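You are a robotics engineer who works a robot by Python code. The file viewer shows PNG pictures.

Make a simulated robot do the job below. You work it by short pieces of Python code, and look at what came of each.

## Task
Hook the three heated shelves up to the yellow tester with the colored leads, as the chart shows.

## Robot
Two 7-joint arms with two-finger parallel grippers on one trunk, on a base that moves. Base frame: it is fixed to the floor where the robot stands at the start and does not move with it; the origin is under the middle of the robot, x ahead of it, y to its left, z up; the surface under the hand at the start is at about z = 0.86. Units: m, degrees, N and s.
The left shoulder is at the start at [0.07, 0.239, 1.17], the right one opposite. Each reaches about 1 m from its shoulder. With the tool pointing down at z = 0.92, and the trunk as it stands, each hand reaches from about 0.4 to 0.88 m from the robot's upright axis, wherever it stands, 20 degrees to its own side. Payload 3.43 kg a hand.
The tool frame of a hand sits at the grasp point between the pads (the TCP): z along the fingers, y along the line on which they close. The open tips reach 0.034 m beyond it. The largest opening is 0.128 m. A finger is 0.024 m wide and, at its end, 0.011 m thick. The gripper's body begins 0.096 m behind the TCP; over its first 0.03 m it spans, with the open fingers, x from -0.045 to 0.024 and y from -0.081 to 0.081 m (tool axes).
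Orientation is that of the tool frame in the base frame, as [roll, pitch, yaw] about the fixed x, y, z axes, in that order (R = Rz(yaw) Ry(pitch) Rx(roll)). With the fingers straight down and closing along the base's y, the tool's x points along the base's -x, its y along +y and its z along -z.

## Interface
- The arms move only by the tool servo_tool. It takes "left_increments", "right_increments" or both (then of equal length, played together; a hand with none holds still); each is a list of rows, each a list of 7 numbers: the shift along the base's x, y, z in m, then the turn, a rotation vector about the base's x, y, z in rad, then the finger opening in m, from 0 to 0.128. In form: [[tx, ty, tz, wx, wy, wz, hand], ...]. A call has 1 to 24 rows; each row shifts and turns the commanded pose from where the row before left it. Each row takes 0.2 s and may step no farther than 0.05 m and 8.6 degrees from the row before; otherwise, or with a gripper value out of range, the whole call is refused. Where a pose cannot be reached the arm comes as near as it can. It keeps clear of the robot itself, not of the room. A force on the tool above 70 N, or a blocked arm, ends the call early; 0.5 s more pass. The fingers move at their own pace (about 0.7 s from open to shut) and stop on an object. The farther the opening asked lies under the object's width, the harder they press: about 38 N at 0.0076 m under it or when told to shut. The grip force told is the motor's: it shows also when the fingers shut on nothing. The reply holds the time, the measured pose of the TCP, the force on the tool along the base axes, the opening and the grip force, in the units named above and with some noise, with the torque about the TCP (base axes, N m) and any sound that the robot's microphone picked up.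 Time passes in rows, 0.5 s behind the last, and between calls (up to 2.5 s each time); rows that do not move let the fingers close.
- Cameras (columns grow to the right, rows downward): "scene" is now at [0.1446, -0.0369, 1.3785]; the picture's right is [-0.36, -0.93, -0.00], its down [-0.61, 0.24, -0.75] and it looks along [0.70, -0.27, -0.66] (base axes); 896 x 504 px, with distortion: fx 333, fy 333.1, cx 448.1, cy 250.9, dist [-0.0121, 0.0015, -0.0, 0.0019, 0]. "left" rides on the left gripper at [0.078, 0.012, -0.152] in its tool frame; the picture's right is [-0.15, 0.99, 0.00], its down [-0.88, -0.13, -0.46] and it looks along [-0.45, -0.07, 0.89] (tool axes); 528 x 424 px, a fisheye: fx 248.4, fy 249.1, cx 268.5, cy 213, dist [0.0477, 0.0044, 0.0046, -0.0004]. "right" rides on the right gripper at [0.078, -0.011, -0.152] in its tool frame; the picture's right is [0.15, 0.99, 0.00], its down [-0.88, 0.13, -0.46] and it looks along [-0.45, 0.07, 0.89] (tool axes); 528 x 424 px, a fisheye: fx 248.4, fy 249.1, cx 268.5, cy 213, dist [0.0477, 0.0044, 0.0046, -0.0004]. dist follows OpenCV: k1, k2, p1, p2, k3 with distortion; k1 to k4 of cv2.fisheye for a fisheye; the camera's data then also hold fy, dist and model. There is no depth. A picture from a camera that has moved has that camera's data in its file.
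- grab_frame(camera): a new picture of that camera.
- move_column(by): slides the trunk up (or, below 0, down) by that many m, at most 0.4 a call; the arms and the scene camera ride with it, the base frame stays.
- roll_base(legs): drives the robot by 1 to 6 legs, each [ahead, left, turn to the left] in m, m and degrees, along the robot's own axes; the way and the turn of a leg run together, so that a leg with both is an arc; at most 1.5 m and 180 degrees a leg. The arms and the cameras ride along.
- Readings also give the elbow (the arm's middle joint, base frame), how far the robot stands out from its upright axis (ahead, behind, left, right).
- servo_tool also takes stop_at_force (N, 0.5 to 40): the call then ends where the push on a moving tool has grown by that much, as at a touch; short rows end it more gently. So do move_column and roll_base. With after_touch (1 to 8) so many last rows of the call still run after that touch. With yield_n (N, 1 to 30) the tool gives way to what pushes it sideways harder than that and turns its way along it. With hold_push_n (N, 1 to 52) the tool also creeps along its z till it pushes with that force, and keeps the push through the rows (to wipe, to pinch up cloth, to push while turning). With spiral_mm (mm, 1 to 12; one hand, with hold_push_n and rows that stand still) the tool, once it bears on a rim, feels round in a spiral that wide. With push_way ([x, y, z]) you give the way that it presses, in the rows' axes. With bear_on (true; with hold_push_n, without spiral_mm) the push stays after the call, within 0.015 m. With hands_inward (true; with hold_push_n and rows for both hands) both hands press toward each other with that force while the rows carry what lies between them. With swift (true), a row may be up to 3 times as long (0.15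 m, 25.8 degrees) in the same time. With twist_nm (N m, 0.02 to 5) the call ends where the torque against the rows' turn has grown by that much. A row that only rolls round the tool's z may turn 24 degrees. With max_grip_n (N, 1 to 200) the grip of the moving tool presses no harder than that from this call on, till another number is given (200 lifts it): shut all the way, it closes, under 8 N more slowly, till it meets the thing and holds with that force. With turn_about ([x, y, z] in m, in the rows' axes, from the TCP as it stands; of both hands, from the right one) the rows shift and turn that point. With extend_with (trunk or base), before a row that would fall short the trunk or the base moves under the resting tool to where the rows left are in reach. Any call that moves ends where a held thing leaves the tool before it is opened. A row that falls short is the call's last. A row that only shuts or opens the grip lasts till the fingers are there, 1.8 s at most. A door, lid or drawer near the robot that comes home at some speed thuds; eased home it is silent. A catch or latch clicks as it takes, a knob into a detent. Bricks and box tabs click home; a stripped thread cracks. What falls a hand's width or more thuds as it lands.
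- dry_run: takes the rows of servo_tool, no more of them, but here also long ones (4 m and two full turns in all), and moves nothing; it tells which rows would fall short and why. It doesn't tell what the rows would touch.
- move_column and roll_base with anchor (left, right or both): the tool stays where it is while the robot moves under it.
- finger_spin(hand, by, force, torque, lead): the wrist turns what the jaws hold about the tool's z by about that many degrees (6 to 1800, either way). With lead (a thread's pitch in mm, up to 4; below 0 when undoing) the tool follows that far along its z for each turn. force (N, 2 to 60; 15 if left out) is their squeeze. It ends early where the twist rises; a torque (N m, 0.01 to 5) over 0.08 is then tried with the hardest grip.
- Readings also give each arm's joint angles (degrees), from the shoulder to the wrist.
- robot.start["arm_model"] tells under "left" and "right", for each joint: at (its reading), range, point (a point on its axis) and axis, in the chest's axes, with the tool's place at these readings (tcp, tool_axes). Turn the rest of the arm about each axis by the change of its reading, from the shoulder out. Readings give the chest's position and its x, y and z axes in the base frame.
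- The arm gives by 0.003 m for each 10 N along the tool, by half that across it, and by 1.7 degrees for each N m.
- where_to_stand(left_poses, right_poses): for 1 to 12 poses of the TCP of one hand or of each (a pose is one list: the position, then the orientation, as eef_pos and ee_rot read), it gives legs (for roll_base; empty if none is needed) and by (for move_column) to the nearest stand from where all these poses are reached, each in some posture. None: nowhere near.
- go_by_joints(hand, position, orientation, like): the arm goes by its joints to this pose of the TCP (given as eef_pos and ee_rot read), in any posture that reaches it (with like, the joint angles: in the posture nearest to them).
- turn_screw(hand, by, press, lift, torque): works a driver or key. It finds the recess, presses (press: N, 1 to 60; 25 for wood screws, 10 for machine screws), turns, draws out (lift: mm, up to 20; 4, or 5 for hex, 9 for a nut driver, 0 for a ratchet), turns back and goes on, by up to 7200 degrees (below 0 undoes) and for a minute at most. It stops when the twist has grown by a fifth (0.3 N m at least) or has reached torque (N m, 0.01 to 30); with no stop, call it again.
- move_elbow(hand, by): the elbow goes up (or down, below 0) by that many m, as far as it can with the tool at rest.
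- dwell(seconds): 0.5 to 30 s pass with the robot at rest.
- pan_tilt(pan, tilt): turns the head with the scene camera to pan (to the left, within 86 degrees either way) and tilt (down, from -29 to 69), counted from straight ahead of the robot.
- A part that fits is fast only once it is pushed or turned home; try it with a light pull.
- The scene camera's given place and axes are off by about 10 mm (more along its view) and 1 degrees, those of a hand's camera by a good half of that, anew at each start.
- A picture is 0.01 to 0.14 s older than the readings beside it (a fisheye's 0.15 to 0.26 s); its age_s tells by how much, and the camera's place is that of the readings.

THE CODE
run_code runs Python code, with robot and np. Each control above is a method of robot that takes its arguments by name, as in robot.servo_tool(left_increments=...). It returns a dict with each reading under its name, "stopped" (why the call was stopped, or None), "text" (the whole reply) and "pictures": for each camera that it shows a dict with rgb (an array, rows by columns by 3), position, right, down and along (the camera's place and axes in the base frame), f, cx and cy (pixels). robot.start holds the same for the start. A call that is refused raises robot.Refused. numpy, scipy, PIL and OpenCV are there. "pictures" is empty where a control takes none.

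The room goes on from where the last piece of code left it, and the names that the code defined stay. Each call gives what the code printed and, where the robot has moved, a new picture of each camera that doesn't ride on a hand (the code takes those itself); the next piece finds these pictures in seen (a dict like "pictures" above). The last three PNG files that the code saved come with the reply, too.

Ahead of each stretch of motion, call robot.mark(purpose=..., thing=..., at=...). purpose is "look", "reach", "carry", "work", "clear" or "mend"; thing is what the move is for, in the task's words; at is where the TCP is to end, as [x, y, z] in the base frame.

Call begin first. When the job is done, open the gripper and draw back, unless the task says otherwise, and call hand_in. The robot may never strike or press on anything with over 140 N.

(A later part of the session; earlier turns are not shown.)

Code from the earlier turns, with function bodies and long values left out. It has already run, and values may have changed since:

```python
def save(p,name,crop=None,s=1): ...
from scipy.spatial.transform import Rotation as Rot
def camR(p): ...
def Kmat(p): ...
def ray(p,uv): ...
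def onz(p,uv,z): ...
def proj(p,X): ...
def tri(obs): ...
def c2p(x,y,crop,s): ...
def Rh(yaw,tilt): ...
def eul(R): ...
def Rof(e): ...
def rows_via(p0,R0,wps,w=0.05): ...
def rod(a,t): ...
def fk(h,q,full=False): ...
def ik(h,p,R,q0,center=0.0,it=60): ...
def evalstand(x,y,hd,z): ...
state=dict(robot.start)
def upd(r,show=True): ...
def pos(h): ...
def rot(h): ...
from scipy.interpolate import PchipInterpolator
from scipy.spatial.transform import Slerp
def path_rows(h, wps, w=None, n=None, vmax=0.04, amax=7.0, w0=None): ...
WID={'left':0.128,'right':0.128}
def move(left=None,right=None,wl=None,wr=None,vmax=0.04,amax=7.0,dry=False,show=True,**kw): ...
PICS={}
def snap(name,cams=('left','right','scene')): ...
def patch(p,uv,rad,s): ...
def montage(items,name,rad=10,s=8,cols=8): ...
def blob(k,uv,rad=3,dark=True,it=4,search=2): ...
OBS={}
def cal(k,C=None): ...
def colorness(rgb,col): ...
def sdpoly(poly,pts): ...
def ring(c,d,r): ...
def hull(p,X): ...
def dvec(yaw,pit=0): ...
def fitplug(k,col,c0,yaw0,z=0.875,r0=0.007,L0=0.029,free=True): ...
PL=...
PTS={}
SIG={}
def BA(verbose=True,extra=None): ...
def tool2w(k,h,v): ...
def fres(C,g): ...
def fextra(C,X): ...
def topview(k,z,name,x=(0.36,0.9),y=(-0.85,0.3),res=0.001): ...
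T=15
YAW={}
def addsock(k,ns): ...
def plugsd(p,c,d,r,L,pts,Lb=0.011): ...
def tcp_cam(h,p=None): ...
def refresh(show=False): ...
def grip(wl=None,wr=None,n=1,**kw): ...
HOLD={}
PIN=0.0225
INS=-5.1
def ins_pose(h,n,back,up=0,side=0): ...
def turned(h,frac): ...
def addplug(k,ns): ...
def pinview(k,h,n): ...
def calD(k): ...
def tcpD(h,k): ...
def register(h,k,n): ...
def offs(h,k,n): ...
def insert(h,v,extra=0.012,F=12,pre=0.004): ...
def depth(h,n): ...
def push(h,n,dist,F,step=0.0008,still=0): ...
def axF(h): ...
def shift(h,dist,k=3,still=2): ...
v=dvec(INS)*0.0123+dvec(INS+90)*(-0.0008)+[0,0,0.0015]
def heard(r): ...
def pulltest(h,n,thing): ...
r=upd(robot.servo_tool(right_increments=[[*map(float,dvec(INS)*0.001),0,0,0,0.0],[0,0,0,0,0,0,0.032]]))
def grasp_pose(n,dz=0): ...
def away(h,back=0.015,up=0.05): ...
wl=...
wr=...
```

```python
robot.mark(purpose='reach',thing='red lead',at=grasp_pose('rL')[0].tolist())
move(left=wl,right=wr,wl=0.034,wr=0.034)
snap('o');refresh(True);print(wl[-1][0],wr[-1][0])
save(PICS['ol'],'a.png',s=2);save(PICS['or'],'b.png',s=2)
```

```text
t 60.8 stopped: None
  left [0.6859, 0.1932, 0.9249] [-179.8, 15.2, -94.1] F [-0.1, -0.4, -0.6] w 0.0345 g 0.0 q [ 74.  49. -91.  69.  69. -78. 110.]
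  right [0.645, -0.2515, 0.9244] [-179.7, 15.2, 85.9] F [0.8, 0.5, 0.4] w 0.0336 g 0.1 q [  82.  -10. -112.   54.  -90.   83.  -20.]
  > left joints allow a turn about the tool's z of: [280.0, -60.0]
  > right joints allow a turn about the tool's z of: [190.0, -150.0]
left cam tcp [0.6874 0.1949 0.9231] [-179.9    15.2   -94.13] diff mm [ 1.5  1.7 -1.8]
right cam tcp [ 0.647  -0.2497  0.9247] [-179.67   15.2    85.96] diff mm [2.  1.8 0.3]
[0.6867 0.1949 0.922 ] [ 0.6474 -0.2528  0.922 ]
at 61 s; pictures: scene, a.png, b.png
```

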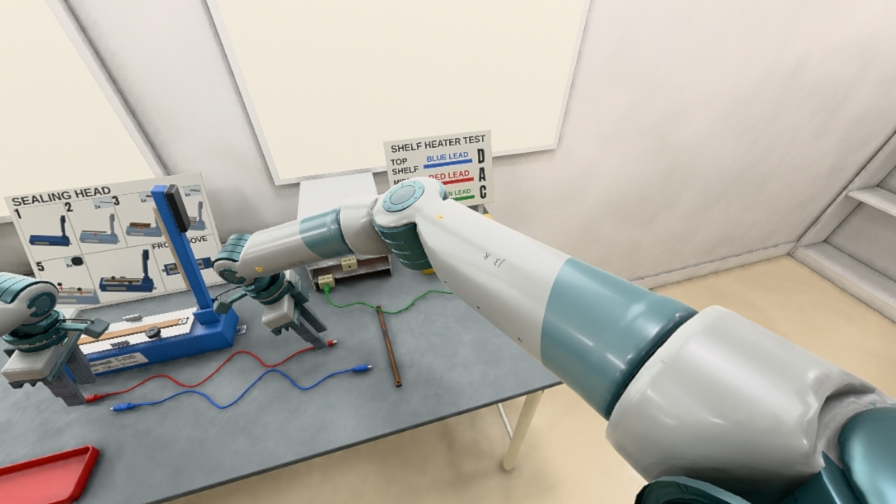

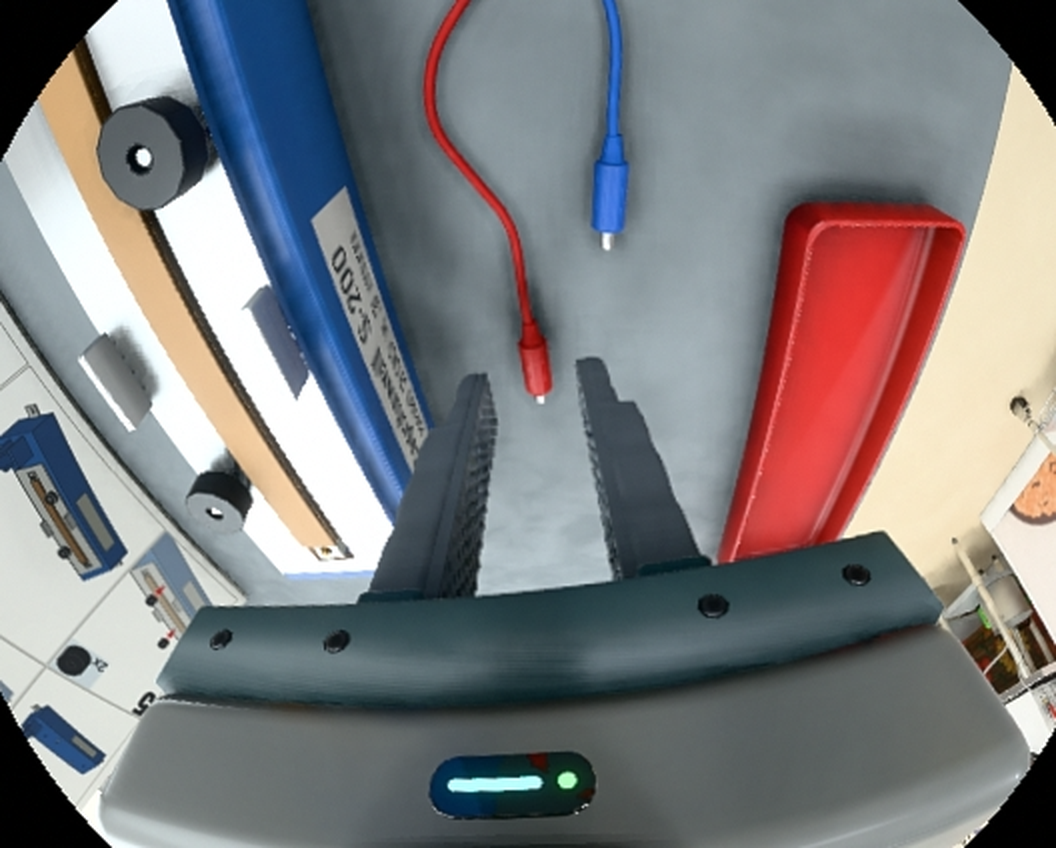

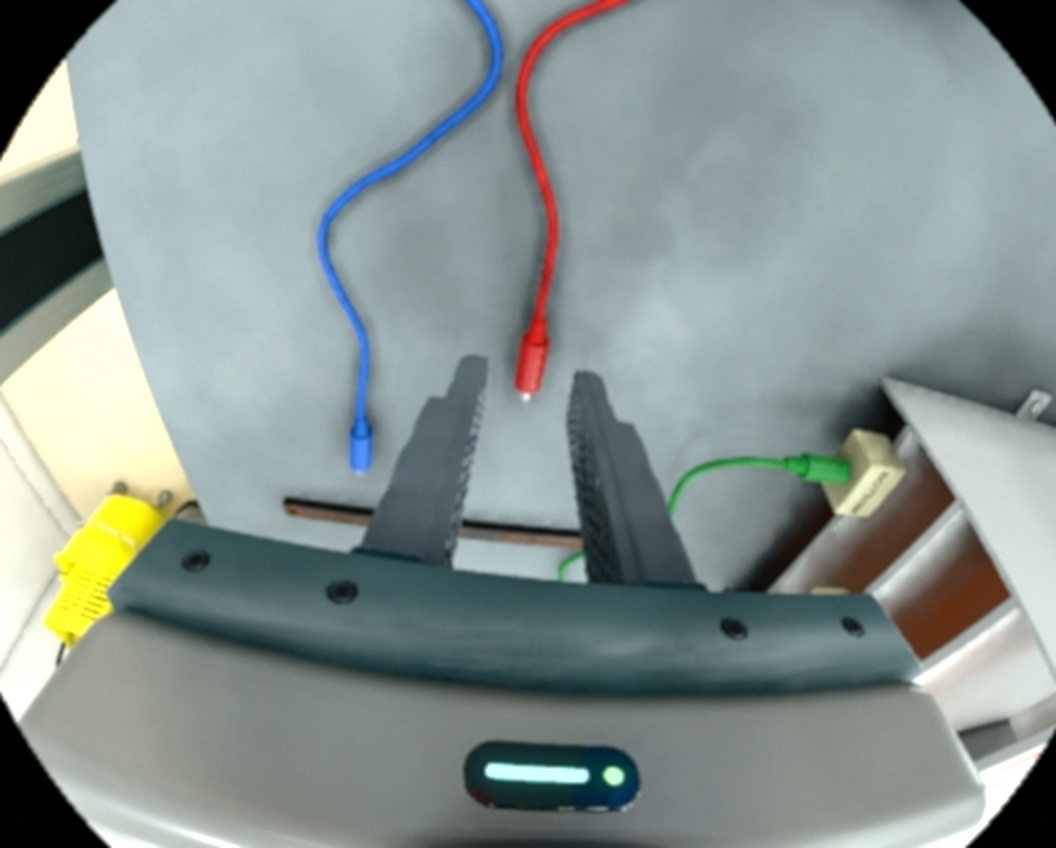

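```python
def addplug(k,ns):
    items=[]
    for n in ns:
        u,c,yaw,r,L=fitplug(k,n[0],PTS[n],YAW[n],z=PTS[n][2],r0=0.006,L0=0.026,free=False);OBS[(n,k)]=u;print(n,k,np.round((c-PTS[n])*1e3,1),round(yaw,1))
        items.append((k,u,n,proj(cal(k),[c,c+dvec(yaw)*L/2,c-dvec(yaw)*L/2,c+dvec(yaw)*PIN])))
    return items
it=addplug('ol',['rL','bL'])+addplug('or',['rR','bR']);montage(it,'b.png',rad=30,s=5)
D=BA(False,extra=fextra);print({n:PTS[n] for n in PL})
for h in('left','right'):
    P,R=tcpD(h,'o'+h[0]);print(P,pos(h));state[h+'_eef_pos']=P
move(left=[grasp_pose('rL',0.0005)],right=[grasp_pose('rR',0.0005)],vmax=0.008,stop_at_force=3)
print(grasp_pose('rL')[0],grasp_pose('rR')[0])
refresh(True)
snap('p',('left','right'))
it=addplug('pl',['rL','bL'])+addplug('pr',['rR','bR'])
montage([it[0],it[2]],'a.png',rad=45,s=7)
D=BA(False,extra=fextra);register('left','pl','rL');register('right','pr','rR')
```

```text
rL ol [0.1 1.2 0. ] 85.7
bL ol [0.4 1.7 0. ] 78.5
rR or [-0.1  2.8  0. ] -94.2
bR or [0.2 2.4 0. ] -99.6
rms 0.1523752858537457 big {}
{'gL': array([ 0.481 , -0.1408,  0.8655]), 'gR': array([ 0.4419, -0.6109,  0.8652]), 'bL': array([0.6436, 0.1368, 0.8651]), 'bR': array([ 0.5562, -0.3279,  0.8653]), 'rL': array([0.6875, 0.2072, 0.8653]), 'rR': array([ 0.6467, -0.2639,  0.8652])}
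[0.6873 0.1944 0.9229] [0.6874 0.1949 0.9231]
[ 0.6472 -0.2507  0.9253] [ 0.647  -0.2497  0.9247]
t 62.7 stopped: None
  left [0.686, 0.1955, 0.8979] [179.9, 15.0, -93.8] F [0.0, -0.7, 0.6] w 0.0345 g 0.1 q [ 71.  48. -90.  66.  69. -76. 110.]
  right [0.6482, -0.2533, 0.8959] [-179.7, 15.3, 85.9] F [0.9, -0.3, -0.4] w 0.0335 g 0.2 q [  80.  -11. -113.   51.  -91.   82.  -22.]
  > left joints allow a turn about the tool's z of: [280.0, -60.0]
  > right joints allow a turn about the tool's z of: [190.0, -150.0]
[0.6867 0.1958 0.897 ] [ 0.6476 -0.2524  0.897 ]
left cam tcp [0.6871 0.1951 0.8971] [-179.9    14.92  -93.73] diff mm [ 1.1 -0.4 -0.8]
right cam tcp [ 0.6478 -0.2545  0.8952] [-179.74   15.3    85.82] diff mm [-0.4 -1.2 -0.7]
rL pl [-0.5 -1.2  0. ] 85.8
bL pl [-0.4 -0.1  0. ] 78.7
rR pr [-1.1  1.2  0. ] -94.3
bR pr [-0.4  1.9  0. ] -99.6
rms 0.15479642242067942 big {}
left centre in tool [-3.1  0.9 34.6] tcp [0.6873 0.1953 0.8975]
right centre in tool [-0.6 -1.2 31.9] tcp [ 0.6486 -0.2549  0.8956]
at 63 s; pictures: scene, b.png, a.png
```

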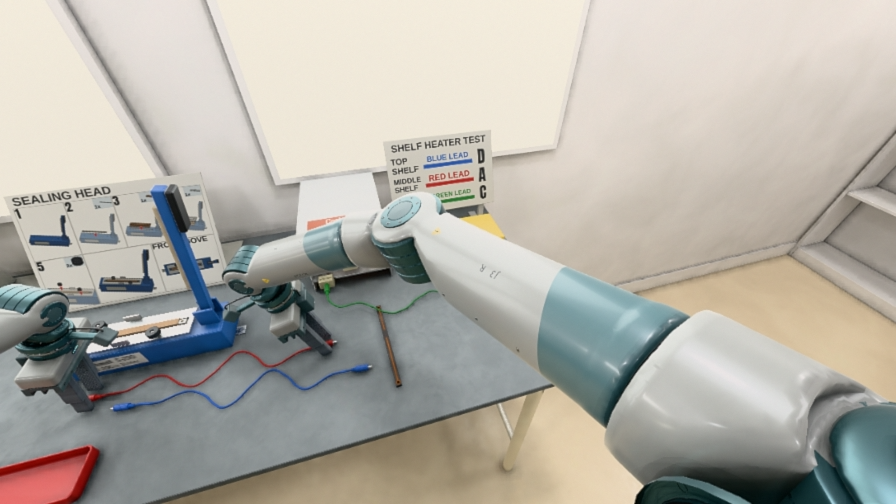

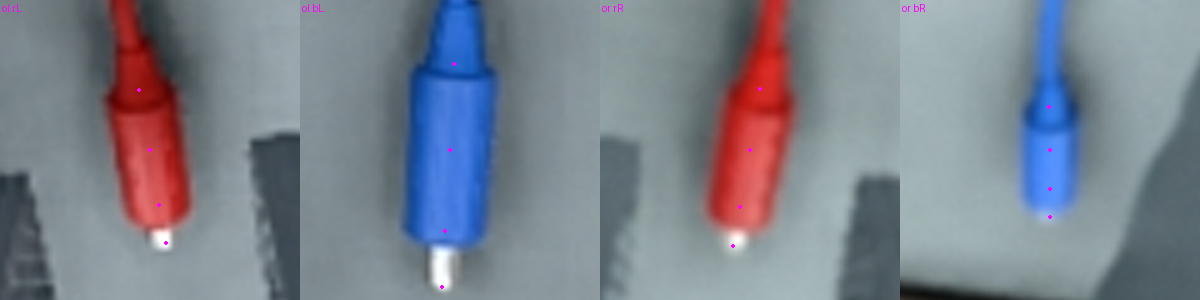

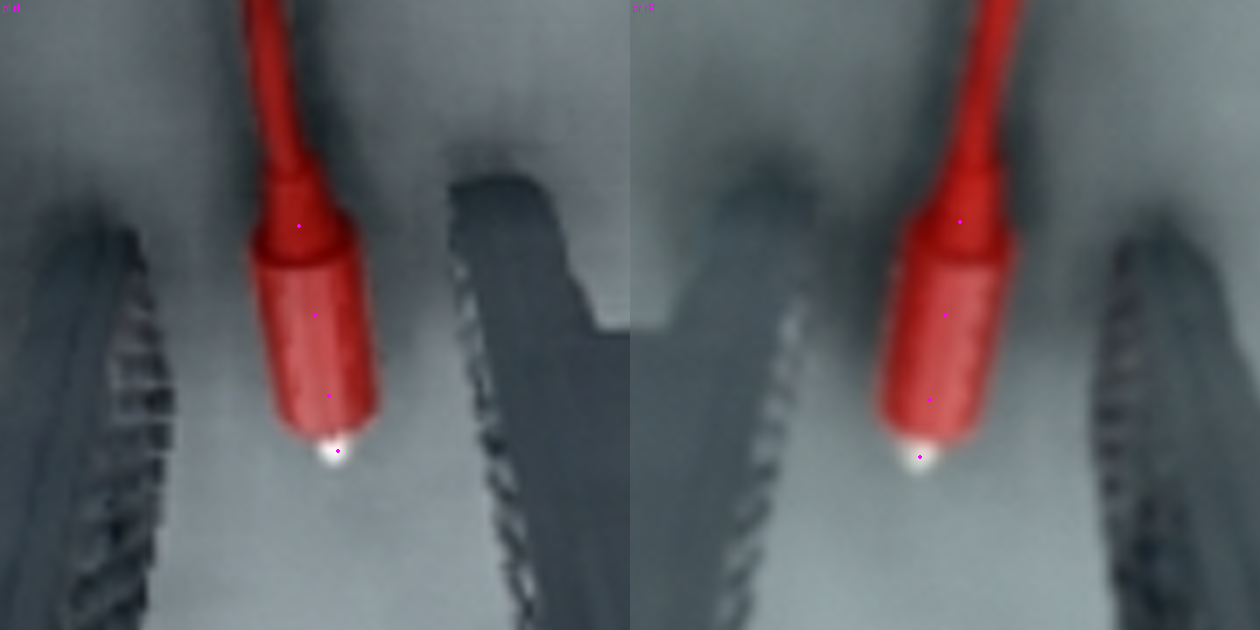

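```python
sh=-dvec(YAW['rR'])*0.0027+np.array([-0.001,0,0.0005])
r=upd(robot.servo_tool(left_increments=[[0,0,0,0,0,0,0.034],[0,0,0,0,0,0,0.024],[0,0,0,0,0,0,0.0]],right_increments=[[*map(float,sh),0,0,0,0.034],[0,0,0,0,0,0,0.024],[0,0,0,0,0,0,0.0]]))
WID.update(left=0.0,right=0.0)
snap('q',('left','right'));refresh(True)
addplug('ql',['bL']);addplug('qr',['bR']);D=BA(False,extra=fextra)
register('left','ql','rL');register('right','qr','rR')
montage([pinview('ql','left','rL'),pinview('qr','right','rR')],'a.png',rad=35,s=9)
```

```text
t 63.9 stopped: None
  left [0.686, 0.1969, 0.8977] [179.8, 14.9, -93.8] F [-0.4, 0.3, 0.0] w 0.0116 g 38.4 q [ 71.  48. -90.  66.  69. -76. 110.]
  right [0.6474, -0.2513, 0.8957] [-179.9, 15.0, 85.4] F [0.4, 0.5, -0.3] w 0.0113 g 37.6 q [  80.  -11. -113.   51.  -91.   81.  -21.]
  > left joints allow a turn about the tool's z of: [280.0, -60.0]
  > right joints allow a turn about the tool's z of: [190.0, -150.0]
left cam tcp [0.6858 0.196  0.8966] [179.84  14.86 -93.77] diff mm [-0.2 -0.9 -1.1]
right cam tcp [ 0.6468 -0.2508  0.8948] [-179.91   15.06   85.43] diff mm [-0.6  0.5 -0.9]
bL ql [-1.2  0.2  0. ] 78.7
bR qr [-1.3  2.2  0. ] -99.8
rms 0.15729684511611905 big {}
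left centre in tool [-2.9  0.2 33.7] tcp [0.6865 0.1959 0.8965]
right centre in tool [-3.9 -0.3 32.5] tcp [ 0.6478 -0.2515  0.8953]
at 64 s; pictures: scene, a.png
```

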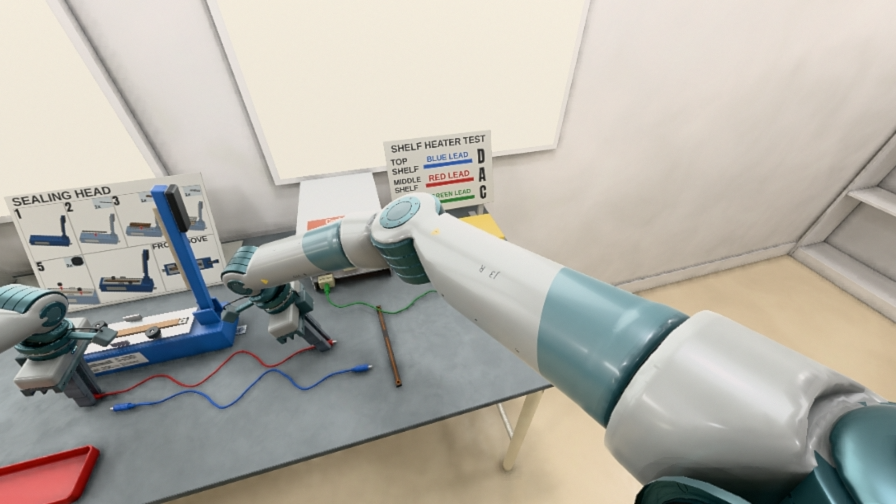

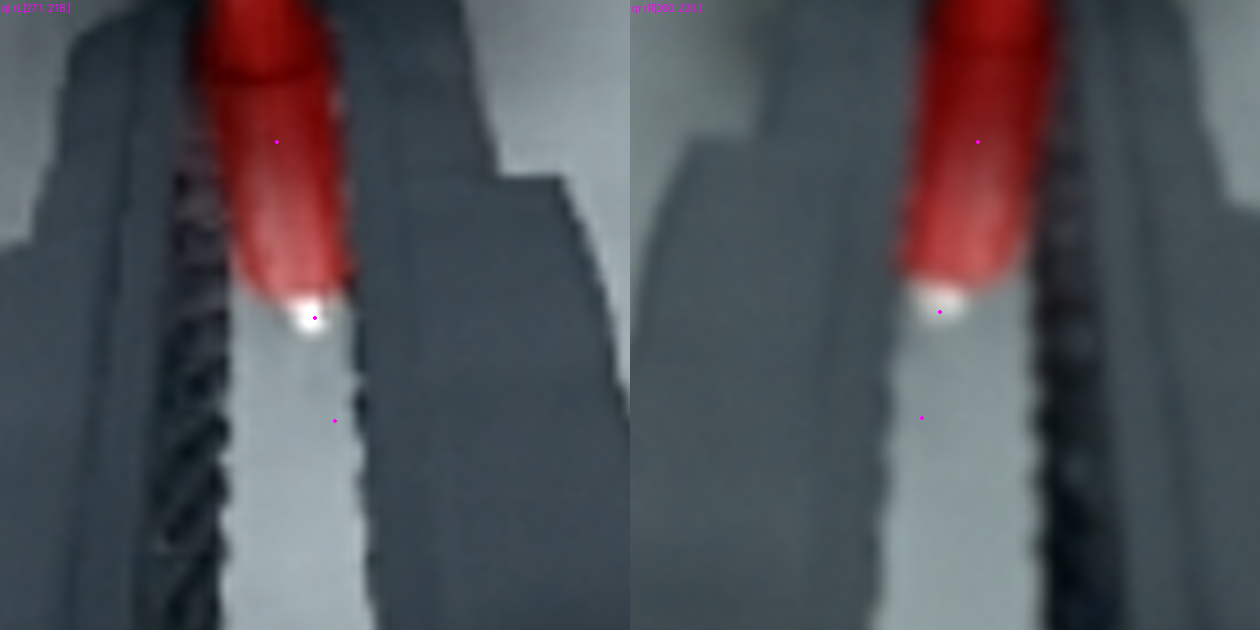

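```python
def bias(h,mm): HOLD[h]['tip']=HOLD[h]['tip']+np.array([0,0,mm*1e-3])@HOLD[h]['R']
bias('left',2.0);bias('right',1.2)
def sync_rows(W,n=None,vmax=0.04,amax=7.0,wid=None):
    P={h:np.array([pos(h)]+[np.array(p,float) for p,R in W[h]]) for h in W};Rs={h:[rot(h)]+[R for p,R in W[h]] for h in W}
    m=len(W['left']);seg=[max(max(np.linalg.norm(P[h][i+1]-P[h][i])/vmax,np.degrees(Rot.from_matrix(Rs[h][i+1]@Rs[h][i].T).magnitude())/amax) for h in W) for i in range(m)]
    u=np.r_[0,np.cumsum(seg)];n=n or min(24,int(np.ceil(u[-1]*1.25))+1)
    v=np.minimum(1,np.minimum(np.arange(1,n+1),np.arange(n,0,-1))/2.5);s=np.r_[0,np.cumsum(v)];s=np.clip(s/s[-1]*u[-1],0,u[-1]);a={};tr={}
    for h in W:
        PP=PchipInterpolator(u,P[h])(s);RR=Slerp(u,Rot.from_matrix(np.array(Rs[h])))(s);tr[h]=PP
        a[h+'_increments']=[[float(x) for x in(*(PP[i+1]-PP[i]),*(RR[i+1]*RR[i].inv()).as_rotvec(),WID[h] if wid is None else wid)] for i in range(n)]
    print(n,'gap',np.round(np.linalg.norm(tr['left']-tr['right'],axis=1),3),'max step',max(np.linalg.norm(np.array(r)[:,:3],axis=1).max() for r in a.values()))
    return a
W={'left':[((0.676,0.19,1.0),turned('left',0.08)),((0.60,0.06,1.10),turned('left',0.4)),((0.58,-0.12,1.12),turned('left',0.7)),((0.635,-0.30,1.115),turned('left',0.95)),ins_pose('left','mid',0.085,0.105)],
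'right':[((0.637,-0.255,1.0),turned('right',0.08)),((0.59,-0.36,1.10),turned('right',0.4)),((0.58,-0.47,1.11),turned('right',0.7)),((0.62,-0.55,1.085),turned('right',0.95)),ins_pose('right','A',0.085,0.115)]}
print(W['left'][-1][0],W['right'][-1][0])
a=sync_rows(W);print(robot.dry_run(**a)['text'])
```

```text
[ 0.6804 -0.3446  1.08  ] [ 0.6603 -0.5693  1.0434]
24 gap [0.448 0.448 0.448 0.448 0.447 0.445 0.442 0.437 0.431 0.425 0.417 0.407 0.395 0.382 0.368 0.353 0.337 0.319 0.3   0.282 0.266 0.252 0.24  0.232
 0.229] max step 0.038278131269179214
every row is in reach
at 64 s; pictures: scene
```

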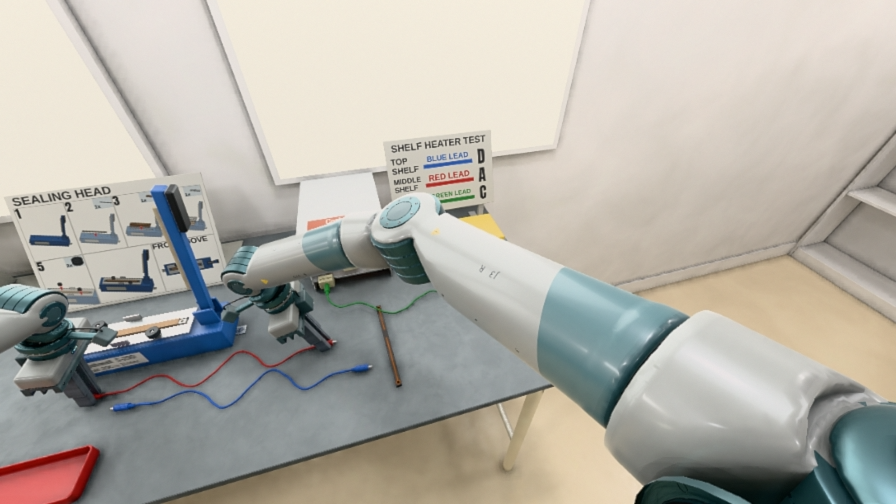

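```python
robot.mark(purpose='carry',thing='red lead',at=W['left'][-1][0].tolist())
r=upd(robot.servo_tool(**a))
snap('r');refresh(True)
save(PICS['rl'],'a.png',s=2);save(PICS['rr'],'b.png',s=2)
```

```text
t 70.0 stopped: None
  left [0.6815, -0.3449, 1.083] [180.0, 15.0, 175.0] F [-1.1, 0.6, -0.6] w 0.0116 g 38.4 q [ 88.  13. -91.  88.  74. -84.  71.]
  right [0.6607, -0.5709, 1.0419] [180.0, 15.2, 175.0] F [-0.7, 0.0, -0.2] w 0.0113 g 37.8 q [  99.   41. -113.  104. -103.   66. -108.]
  > left joints allow a turn about the tool's z of: [240.0, -120.0]
  > right joints allow a turn about the tool's z of: [290.0, -60.0]
left cam tcp [ 0.6821 -0.3465  1.0818] [179.93  14.82 175.08] diff mm [ 0.6 -1.6 -1.2]
right cam tcp [ 0.6614 -0.5704  1.0429] [179.97  15.24 174.93] diff mm [0.7 0.5 1. ]
at 70 s; pictures: scene, a.png, b.png
```

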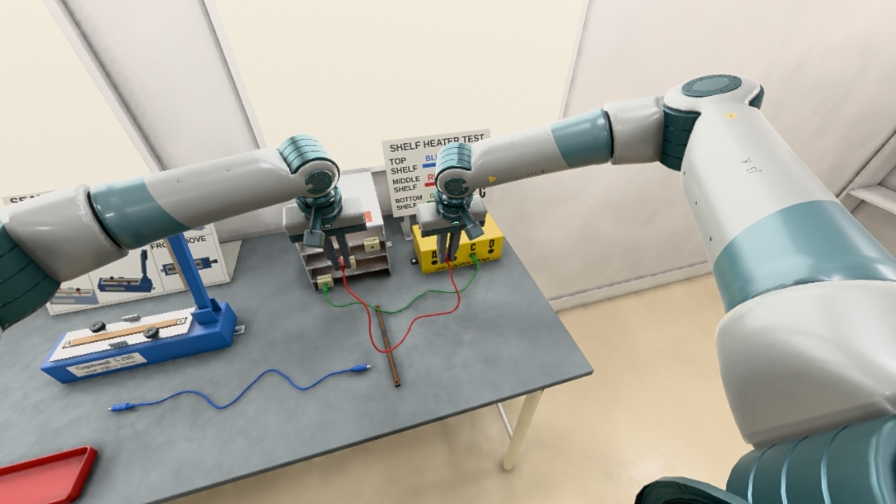

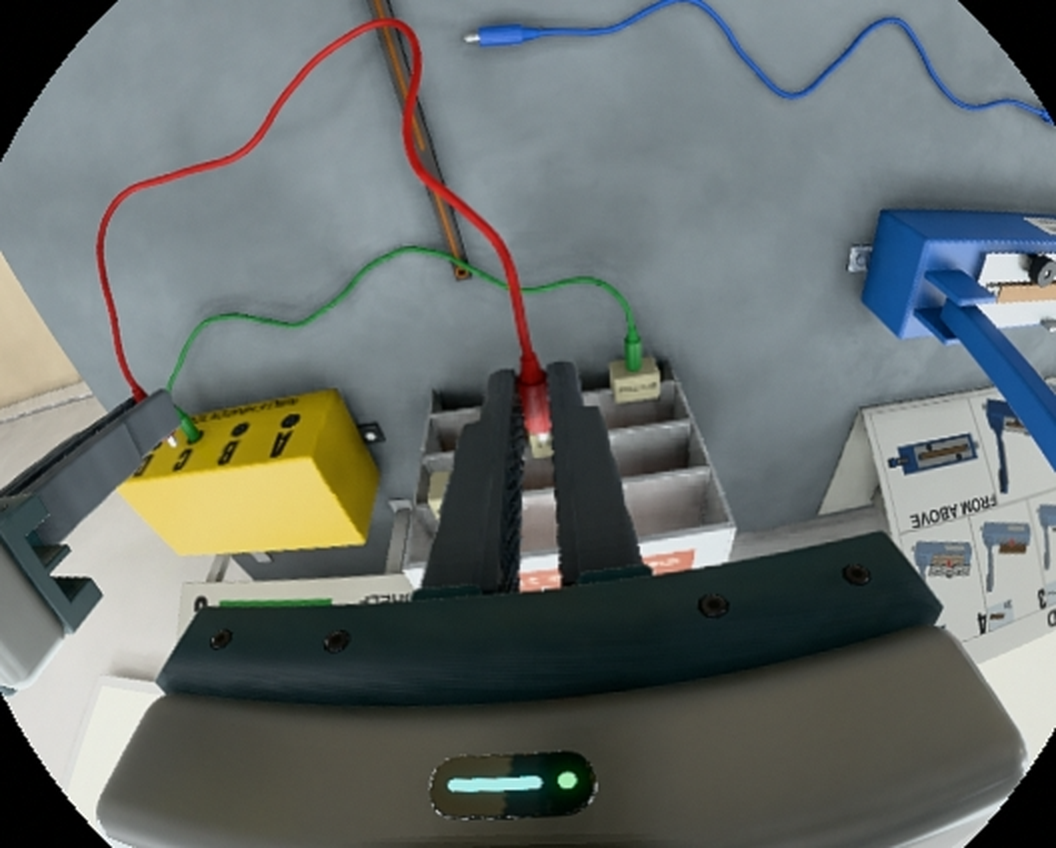

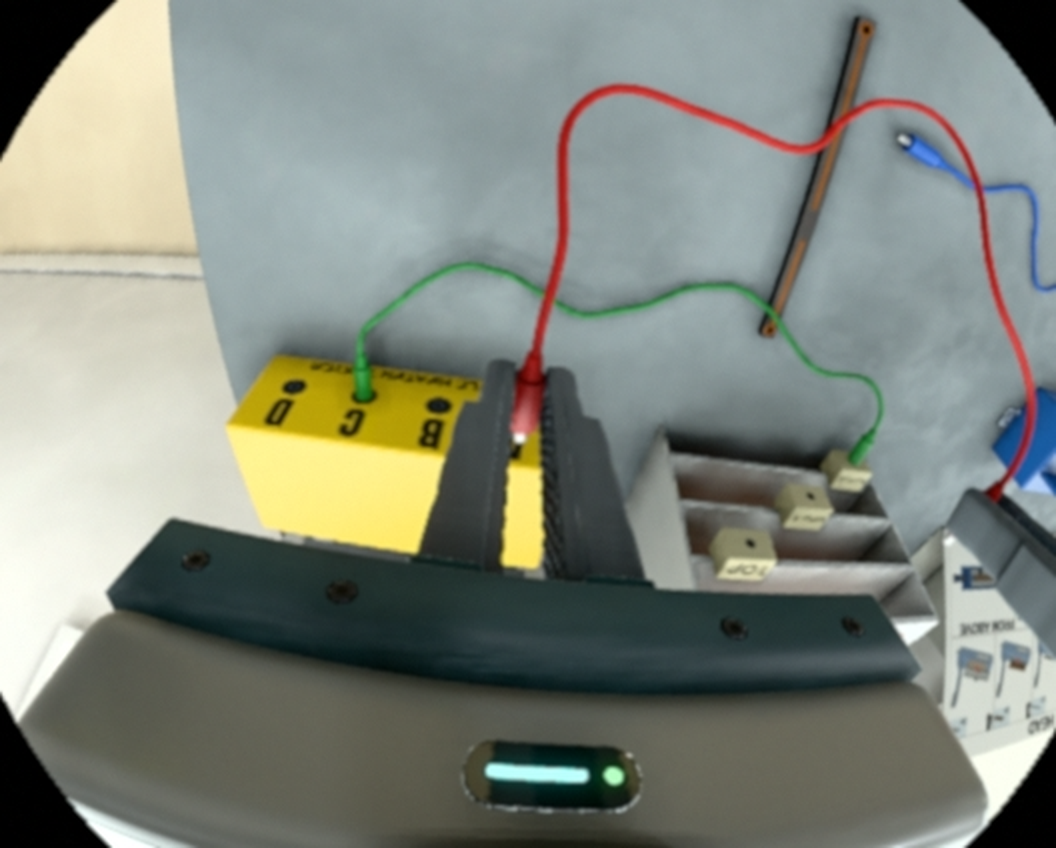

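```python
it=addsock('rl',['A','B'])+addsock('rr',['B','D','mid','top'])+addplug('rl',['bR'])
D=BA(False,extra=fextra)
for h in('left','right'): state[h+'_eef_pos']=tcpD(h,'r'+h[0])[0]
wl=[ins_pose('left','mid',0.032,0.035),ins_pose('left','mid',0.015)]
wr=[ins_pose('right','A',0.032,0.038),ins_pose('right','A',0.015)]
robot.mark(purpose='carry',thing='red lead',at=wl[-1][0].tolist())
move(left=wl,right=wr,vmax=0.02)
snap('s');refresh(True);print(wl[-1][0],wr[-1][0])
save(PICS['sl'],'a.png',s=2);save(PICS['sr'],'b.png',s=2)
montage([pinview('sl','left','mid'),pinview('sr','right','A')],'c.png',rad=30,s=10)
```

```text
A rl [0.03 0.83]
B rl [0.02 0.79]
B rr [0.02 0.85]
D rr [ 0.06 -0.11]
mid rr [-0.08  0.08]
top rr [ 0.25 -0.02]
bR rl [ 0.8 -0.9  0. ] -99.7
rms 0.1620424198029392 big {}
t 72.6 stopped: None
  left [0.7501, -0.3492, 0.9744] [180.0, 15.0, 175.0] F [-0.3, -0.1, -0.2] w 0.0116 g 37.6 q [ 79.   7. -92.  66.  69. -74.  58.]
  right [0.7287, -0.5764, 0.9292] [179.9, 14.9, 175.0] F [-0.5, -0.9, -0.2] w 0.0113 g 38.2 q [  87.   34. -114.   83. -104.   57. -118.]
  > left joints allow a turn about the tool's z of: [230.0, -120.0]
  > right joints allow a turn about the tool's z of: [300.0, -50.0]
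left cam tcp [ 0.7505 -0.3497  0.973 ] [179.85  14.86 174.98] diff mm [ 0.4 -0.5 -1.4]
right cam tcp [ 0.7294 -0.5753  0.9274] [-179.98   14.92  174.9 ] diff mm [ 0.7  1.1 -1.8]
[ 0.7502 -0.3509  0.975 ] [ 0.7301 -0.5755  0.9285]
at 73 s; pictures: scene, a.png, b.png, c.png
```

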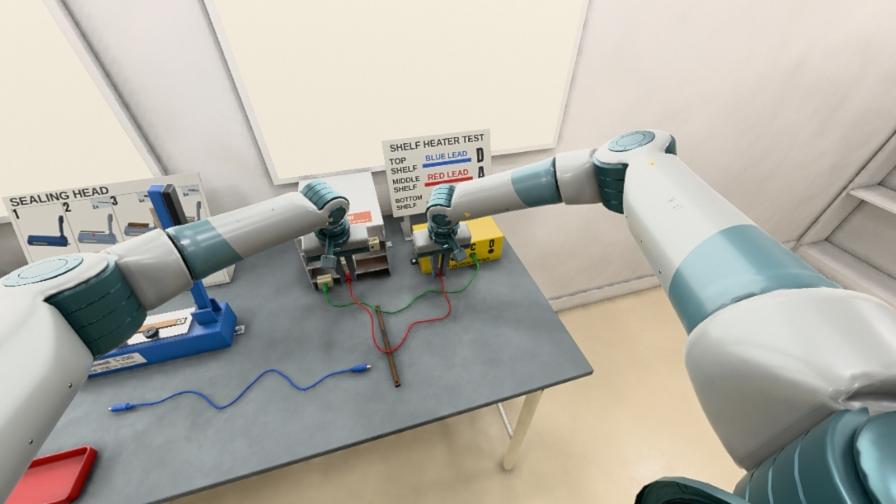

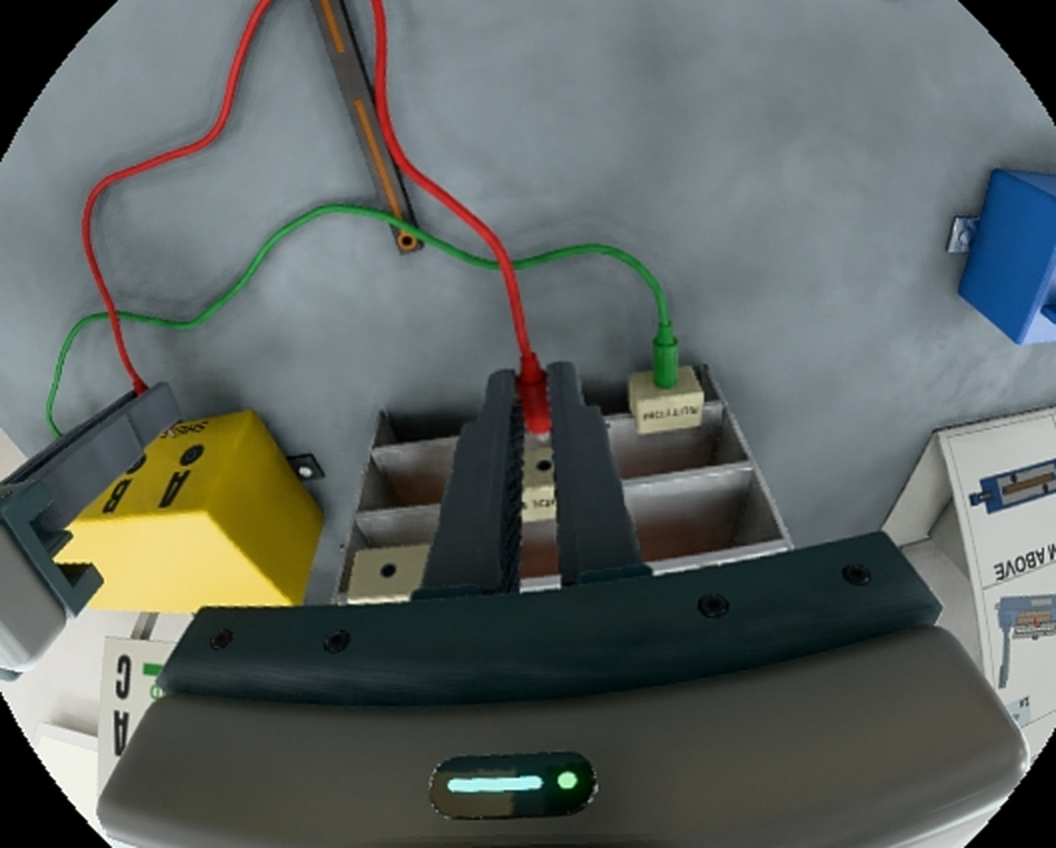

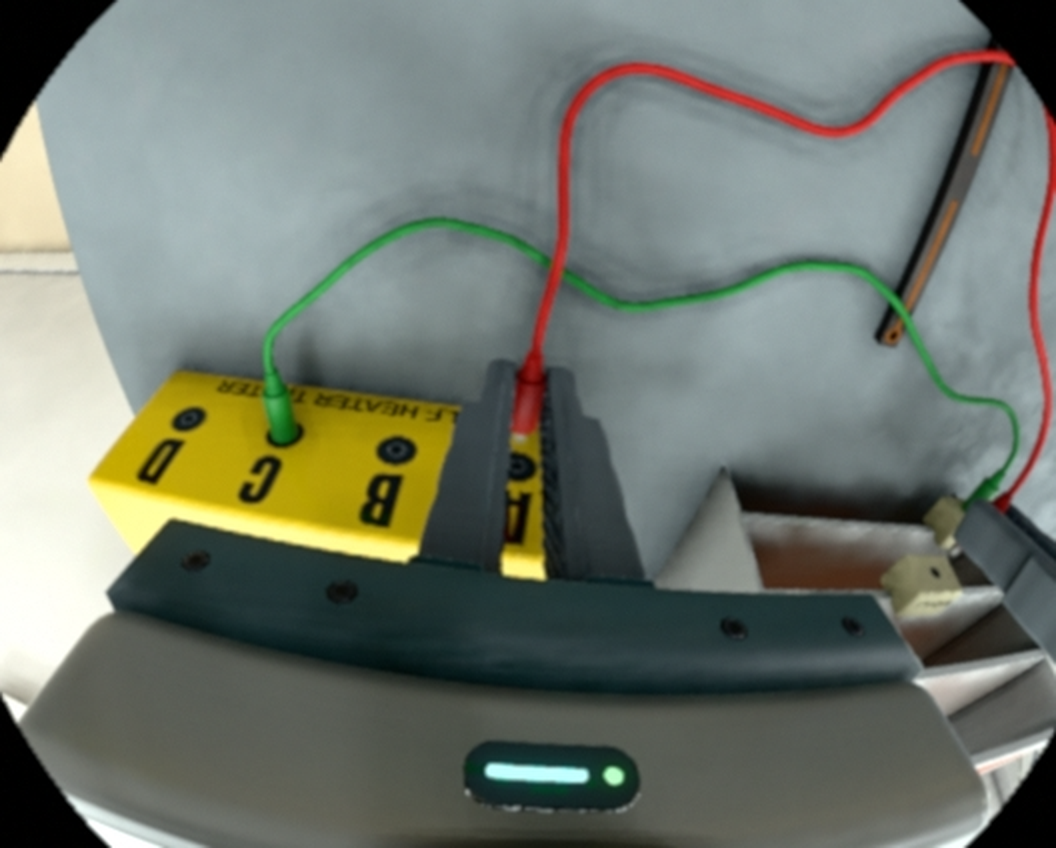

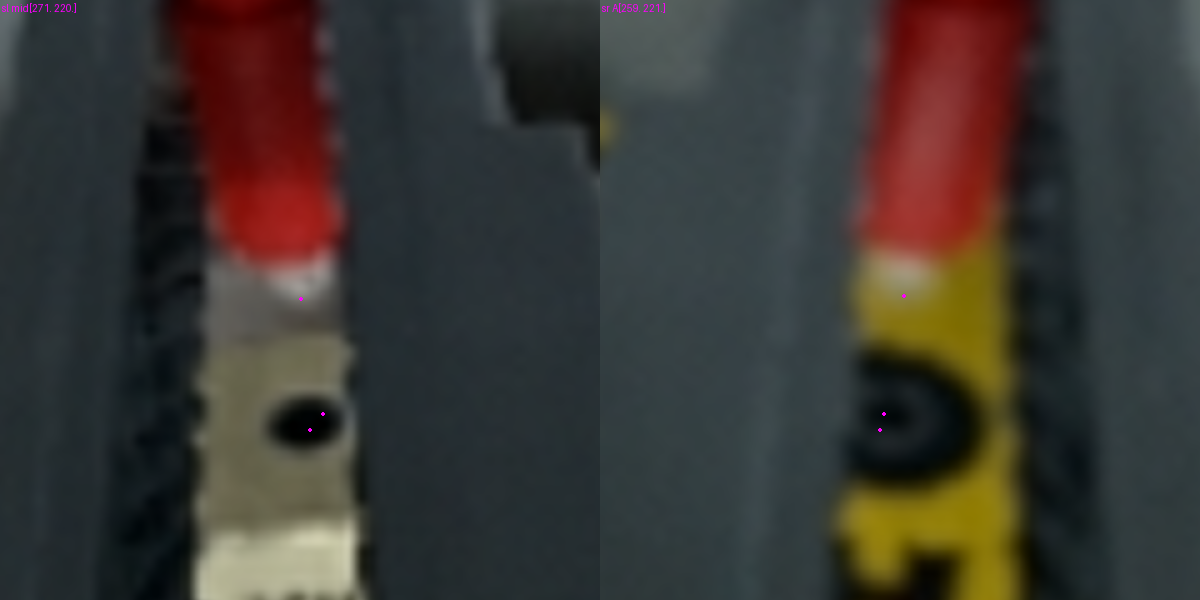

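```python
it=addsock('sl',['top','A'])+addsock('sr',['B','D','top'])
OBS[('mid','sl')]=blob('sl',(271.5,232.3),4.2,search=0)
OBS[('A','sr')]=blob('sr',(257.8,232.8),3.0,search=0);SIG[('A','sr')]=0.7
D=BA(False,extra=fextra)
vL=offs('left','sl','mid');vR=offs('right','sr','A')
def cross(k,h,kh):
    P,R=tcpD(h,kh);t=P+R@HOLD[h]['tip'];d=R@HOLD[h]['d'];u=proj(calD(k),[t,t-d*0.0095]);return (k,u[0],'pin of '+h,u)
montage([cross('sl','right','sr'),cross('sr','left','sl'),cross('rl','right','rr')],'a.png',rad=16,s=13)
montage([(k,OBS[(n,k)],n) for n,k in OBS if k in('sl','sr')],'b.png',rad=14,s=6)
```

```text
top sl [-0.21 -0.67]
A sl [-0.41 -0.1 ]
B sr [ 1.21 -0.96]
D sr [ 1.45 -1.16]
top sr [-2.25  6.51]
rms 0.31016721845064726 big {('top', 'sr'): [0.5, -3.8], ('A', 'sr'): [-0.6, 2.0]}
left mid hole from tip: ahead,left,up mm [14.6 -1.6  1.4] plug yaw,pitch [-5.  0.]
right A hole from tip: ahead,left,up mm [16.6  0.4  1. ] plug yaw,pitch [-4.6 -0.2]
at 73 s; pictures: a.png, b.png
```

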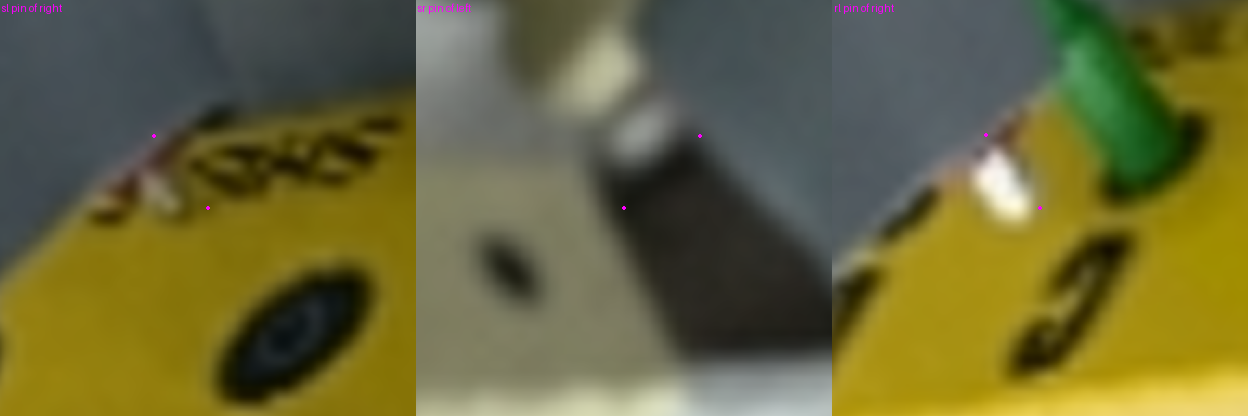

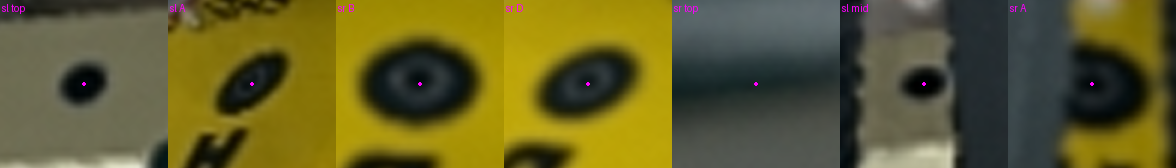

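```python
del OBS[('top','sr')];addsock('sr',['mid'])
D=BA(False,extra=fextra)
vL=offs('left','sl','mid');vR=offs('right','sr','A')
montage([cross('sl','right','sr'),cross('sr','left','sl'),cross('rl','right','rr')],'a.png',rad=16,s=13)
print({k:np.round(D[k]*1e3,1) for k in('sl','sr','rl','rr')})
```

```text
mid sr [-0.34 -1.36]
rms 0.16469588933301396 big {}
left mid hole from tip: ahead,left,up mm [14.7 -1.6  1.3] plug yaw,pitch [-5.  0.]
right A hole from tip: ahead,left,up mm [15.6  0.4 -0.1] plug yaw,pitch [-5.1 -0.1]
{'sl': array([ 0.2,  0.2,  0. , -0.3,  0.7,  0.3]), 'sr': array([-0.4,  0.6, -0.7, -1.2, -0.5, -0.1]), 'rl': array([ 0.1, -0.3, -0.1,  1.1,  0. ,  0.9]), 'rr': array([-0. , -0.1,  0.2,  0.5,  0. ,  0.3])}
at 73 s; pictures: a.png
```

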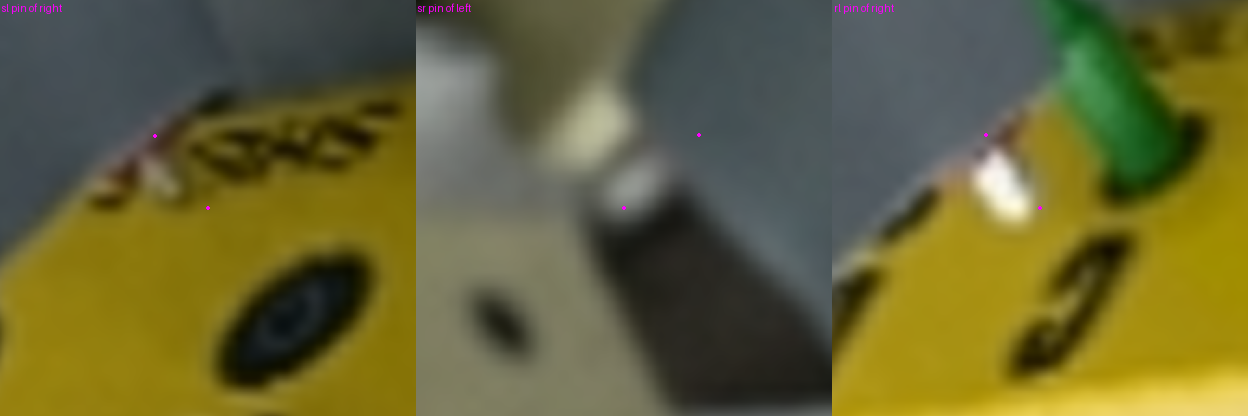

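```python
def depth(h,n):
    refresh();v=pos(h)+rot(h)@HOLD[h]['tip']-PTS[n]
    print('tip past the face: depth,left,up mm',np.round(np.array([v@dvec(INS),v@dvec(INS+90),v[2]])*1e3,1),'torque',state[h+'_ft_torque']);return v@dvec(INS)
def pulltest(h,n,thing):
    robot.mark(purpose='work',thing=thing+': light pull',at=(pos(h)-dvec(INS)*0.001).tolist())
    f0=axF(h);dist=(-f0)/2100+0.0021
    r=shift(h,-dist,k=5,still=3);f=np.array(r[h+'_mean force'])@dvec(INS);print('from',round(f0,1),'back',round(dist*1e3,1),'pull',r[h+'_mean force'],heard(r));depth(h,n)
    if f<2.5:
        r=shift(h,-min(0.004,(4-f)/3000),k=2,still=3);print('pull',r[h+'_mean force'],heard(r));depth(h,n)
def plug_in(h,n,v,thing):
    refresh()
    robot.mark(purpose='work',thing=thing,at=(pos(h)+v+dvec(INS)*0.009).tolist())
    r=insert(h,v);dp=depth(h,n)
    if dp>0.003:
        r=push(h,n,0.012,26)
        if heard(r): pulltest(h,n,thing)
plug_in('left','mid',vL,'red lead in the middle shelf')
snap('t',('left','right'))
montage([pinview('tl','left','mid'),pinview('tr','right','A')],'a.png',rad=30,s=10)
```

```text
t 77.2 stopped: stopped in row 20 (left hand): the force on the tool changed by as much as was asked; the commanded pose now lies on the row's line, as far along as the tool got
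  left [0.7709, -0.3521, 0.9758] [179.8, 14.8, 175.2] F [0.0, 0.7, 2.1] w 0.0116 g 38.3 q [ 80.   4. -93.  60.  70. -73.  54.]
  right [0.729, -0.5761, 0.929] [179.9, 14.9, 175.0] F [-0.2, -0.2, -0.4] w 0.0113 g 37.6 q [  87.   34. -114.   83. -104.   57. -118.]
  > left joints allow a turn about the tool's z of: [220.0, -150.0]
  > stopped in row 20 (left hand): the force on the tool changed by as much as was asked; the commanded pose now lies on the row's line, as far along as the tool got
tip past the face: depth,left,up mm [ 6.  -1.   2.1] torque [0.06, -0.07, 0.02]
tip past the face: depth,left,up mm [ 5.7 -1.2  1.9] torque [0.06, -0.07, 0.02]
t 80.4 stopped: None
  left [0.7749, -0.3526, 0.9778] [179.6, 13.6, 174.8] F [-20.0, 6.3, 6.0] w 0.0116 g 37.6 q [ 80.   2. -92.  55.  72. -73.  50.]
  right [0.727, -0.5746, 0.9311] [179.9, 15.0, 175.0] F [-0.1, -0.5, -0.4] w 0.0113 g 38.2 q [  87.   34. -114.   83. -104.   57. -118.]
  > left joints allow a turn about the tool's z of: [220.0, -130.0]
  > heard: snap
tip past the face: depth,left,up mm [ 8.6 -0.5  0.6] torque [0.2, 0.51, 0.17]
from -20.5 back 11.9 pull [5.46, 1.2, 2.23] []
tip past the face: depth,left,up mm [ 8.6 -1.2  0. ] torque [0.05, -0.2, 0.06]
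at 82 s; pictures: scene, a.png
```

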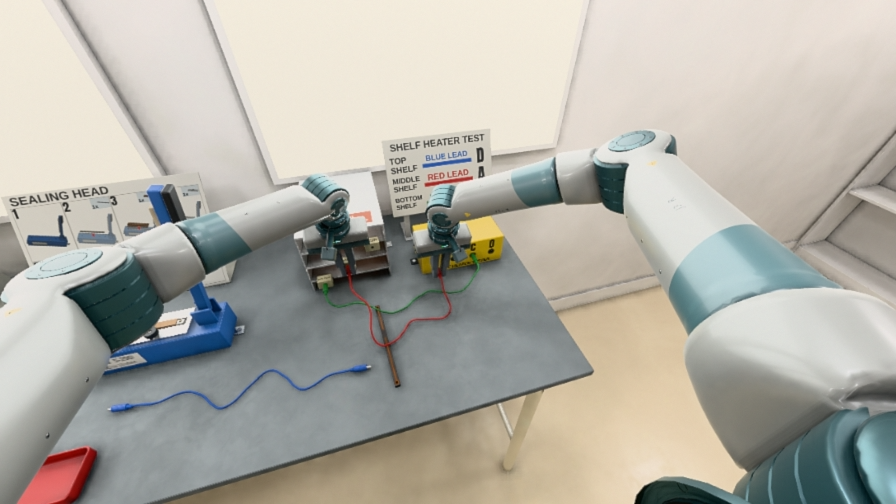

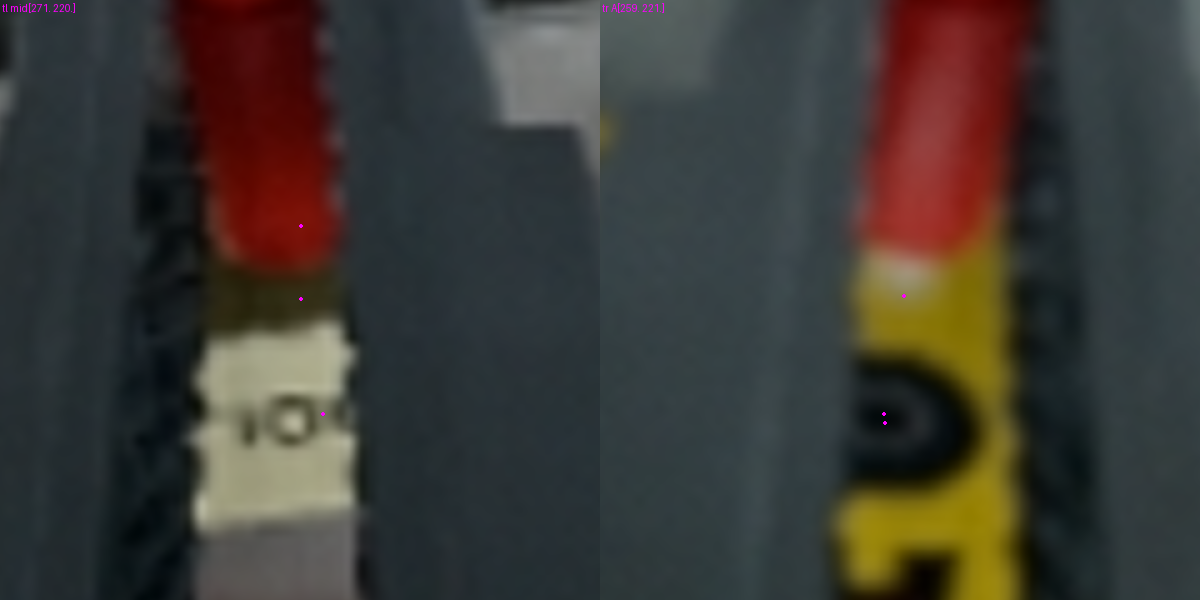

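```python
def release(h,thing):
    robot.mark(purpose='clear',thing=thing,at=pos(h).tolist())
    r=upd(robot.servo_tool(**{h+'_increments':[[*map(float,dvec(INS)*0.001),0,0,0,0.0],[0,0,0,0,0,0,0.032]]}),show=False);WID[h]=0.032;print('released',r[h+'_width'],r[h+'_contact_force'],heard(r))
release('left','red lead')
snap('u',('left','right'))
addsock('ur',['B','D']);OBS[('A','ur')]=blob('ur',proj(cal('ur'),PTS['A'])[0],3.0,search=0);SIG[('A','ur')]=0.7
D=BA(False,extra=fextra);vR=offs('right','ur','A')+[0,0,-0.0005]
if abs(vR[2])<0.003 and abs(vR@dvec(INS+90))<0.003:
    plug_in('right','A',vR,'red lead in socket A')
snap('v',('right',))
montage([('ul',np.array([268,215]),''),pinview('vr','right','A')],'a.png',rad=40,s=8)
```

```text
released 0.0318 [0.4, -0.5, 0.1] []
B ur [-0.94  0.52]
D ur [-0.72 -0.04]
rms 0.16578646095601618 big {}
right A hole from tip: ahead,left,up mm [16.   0.1  0.1] plug yaw,pitch [-5.1 -0.2]
t 87.6 stopped: stopped in row 21 (right hand): the force on the tool changed by as much as was asked; the commanded pose now lies on the row's line, as far along as the tool got
  left [0.7715, -0.354, 0.9741] [179.6, 14.8, 174.7] F [-0.4, -0.7, 0.0] w 0.0318 g 0.1 q [ 80.   4. -92.  59.  70. -73.  53.]
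  right [0.7533, -0.5771, 0.9288] [179.9, 14.9, 174.9] F [0.0, 0.2, 1.1] w 0.0113 g 38.2 q [  86.   32. -112.   78. -102.   56. -122.]
  > right joints allow a turn about the tool's z of: [300.0, -50.0]
  > stopped in row 21 (right hand): the force on the tool changed by as much as was asked; the commanded pose now lies on the row's line, as far along as the tool got
tip past the face: depth,left,up mm [7.1 0.2 0.1] torque [0.03, -0.01, 0.01]
tip past the face: depth,left,up mm [ 7.2 -0.3 -0.2] torque [0.03, -0.01, 0.01]
t 90.9 stopped: None
  left [0.7705, -0.3534, 0.9763] [179.6, 15.0, 174.7] F [0.4, 0.4, 0.4] w 0.0318 g 0.1 q [ 79.   4. -92.  58.  70. -73.  53.]
  right [0.7556, -0.5777, 0.9287] [179.9, 13.8, 175.1] F [-19.9, 1.3, 4.1] w 0.0113 g 38.4 q [  86.   31. -112.   75. -100.   57. -125.]
  > right joints allow a turn about the tool's z of: [330.0, -40.0]
  > heard: snap
tip past the face: depth,left,up mm [9.7 0.2 0.3] torque [0.03, 0.35, 0.0]
from -19.9 back 11.6 pull [4.78, -0.67, -0.1] []
tip past the face: depth,left,up mm [11.3  0.6  0.2] torque [-0.03, -0.11, 0.0]
at 93 s; pictures: scene, a.png
```

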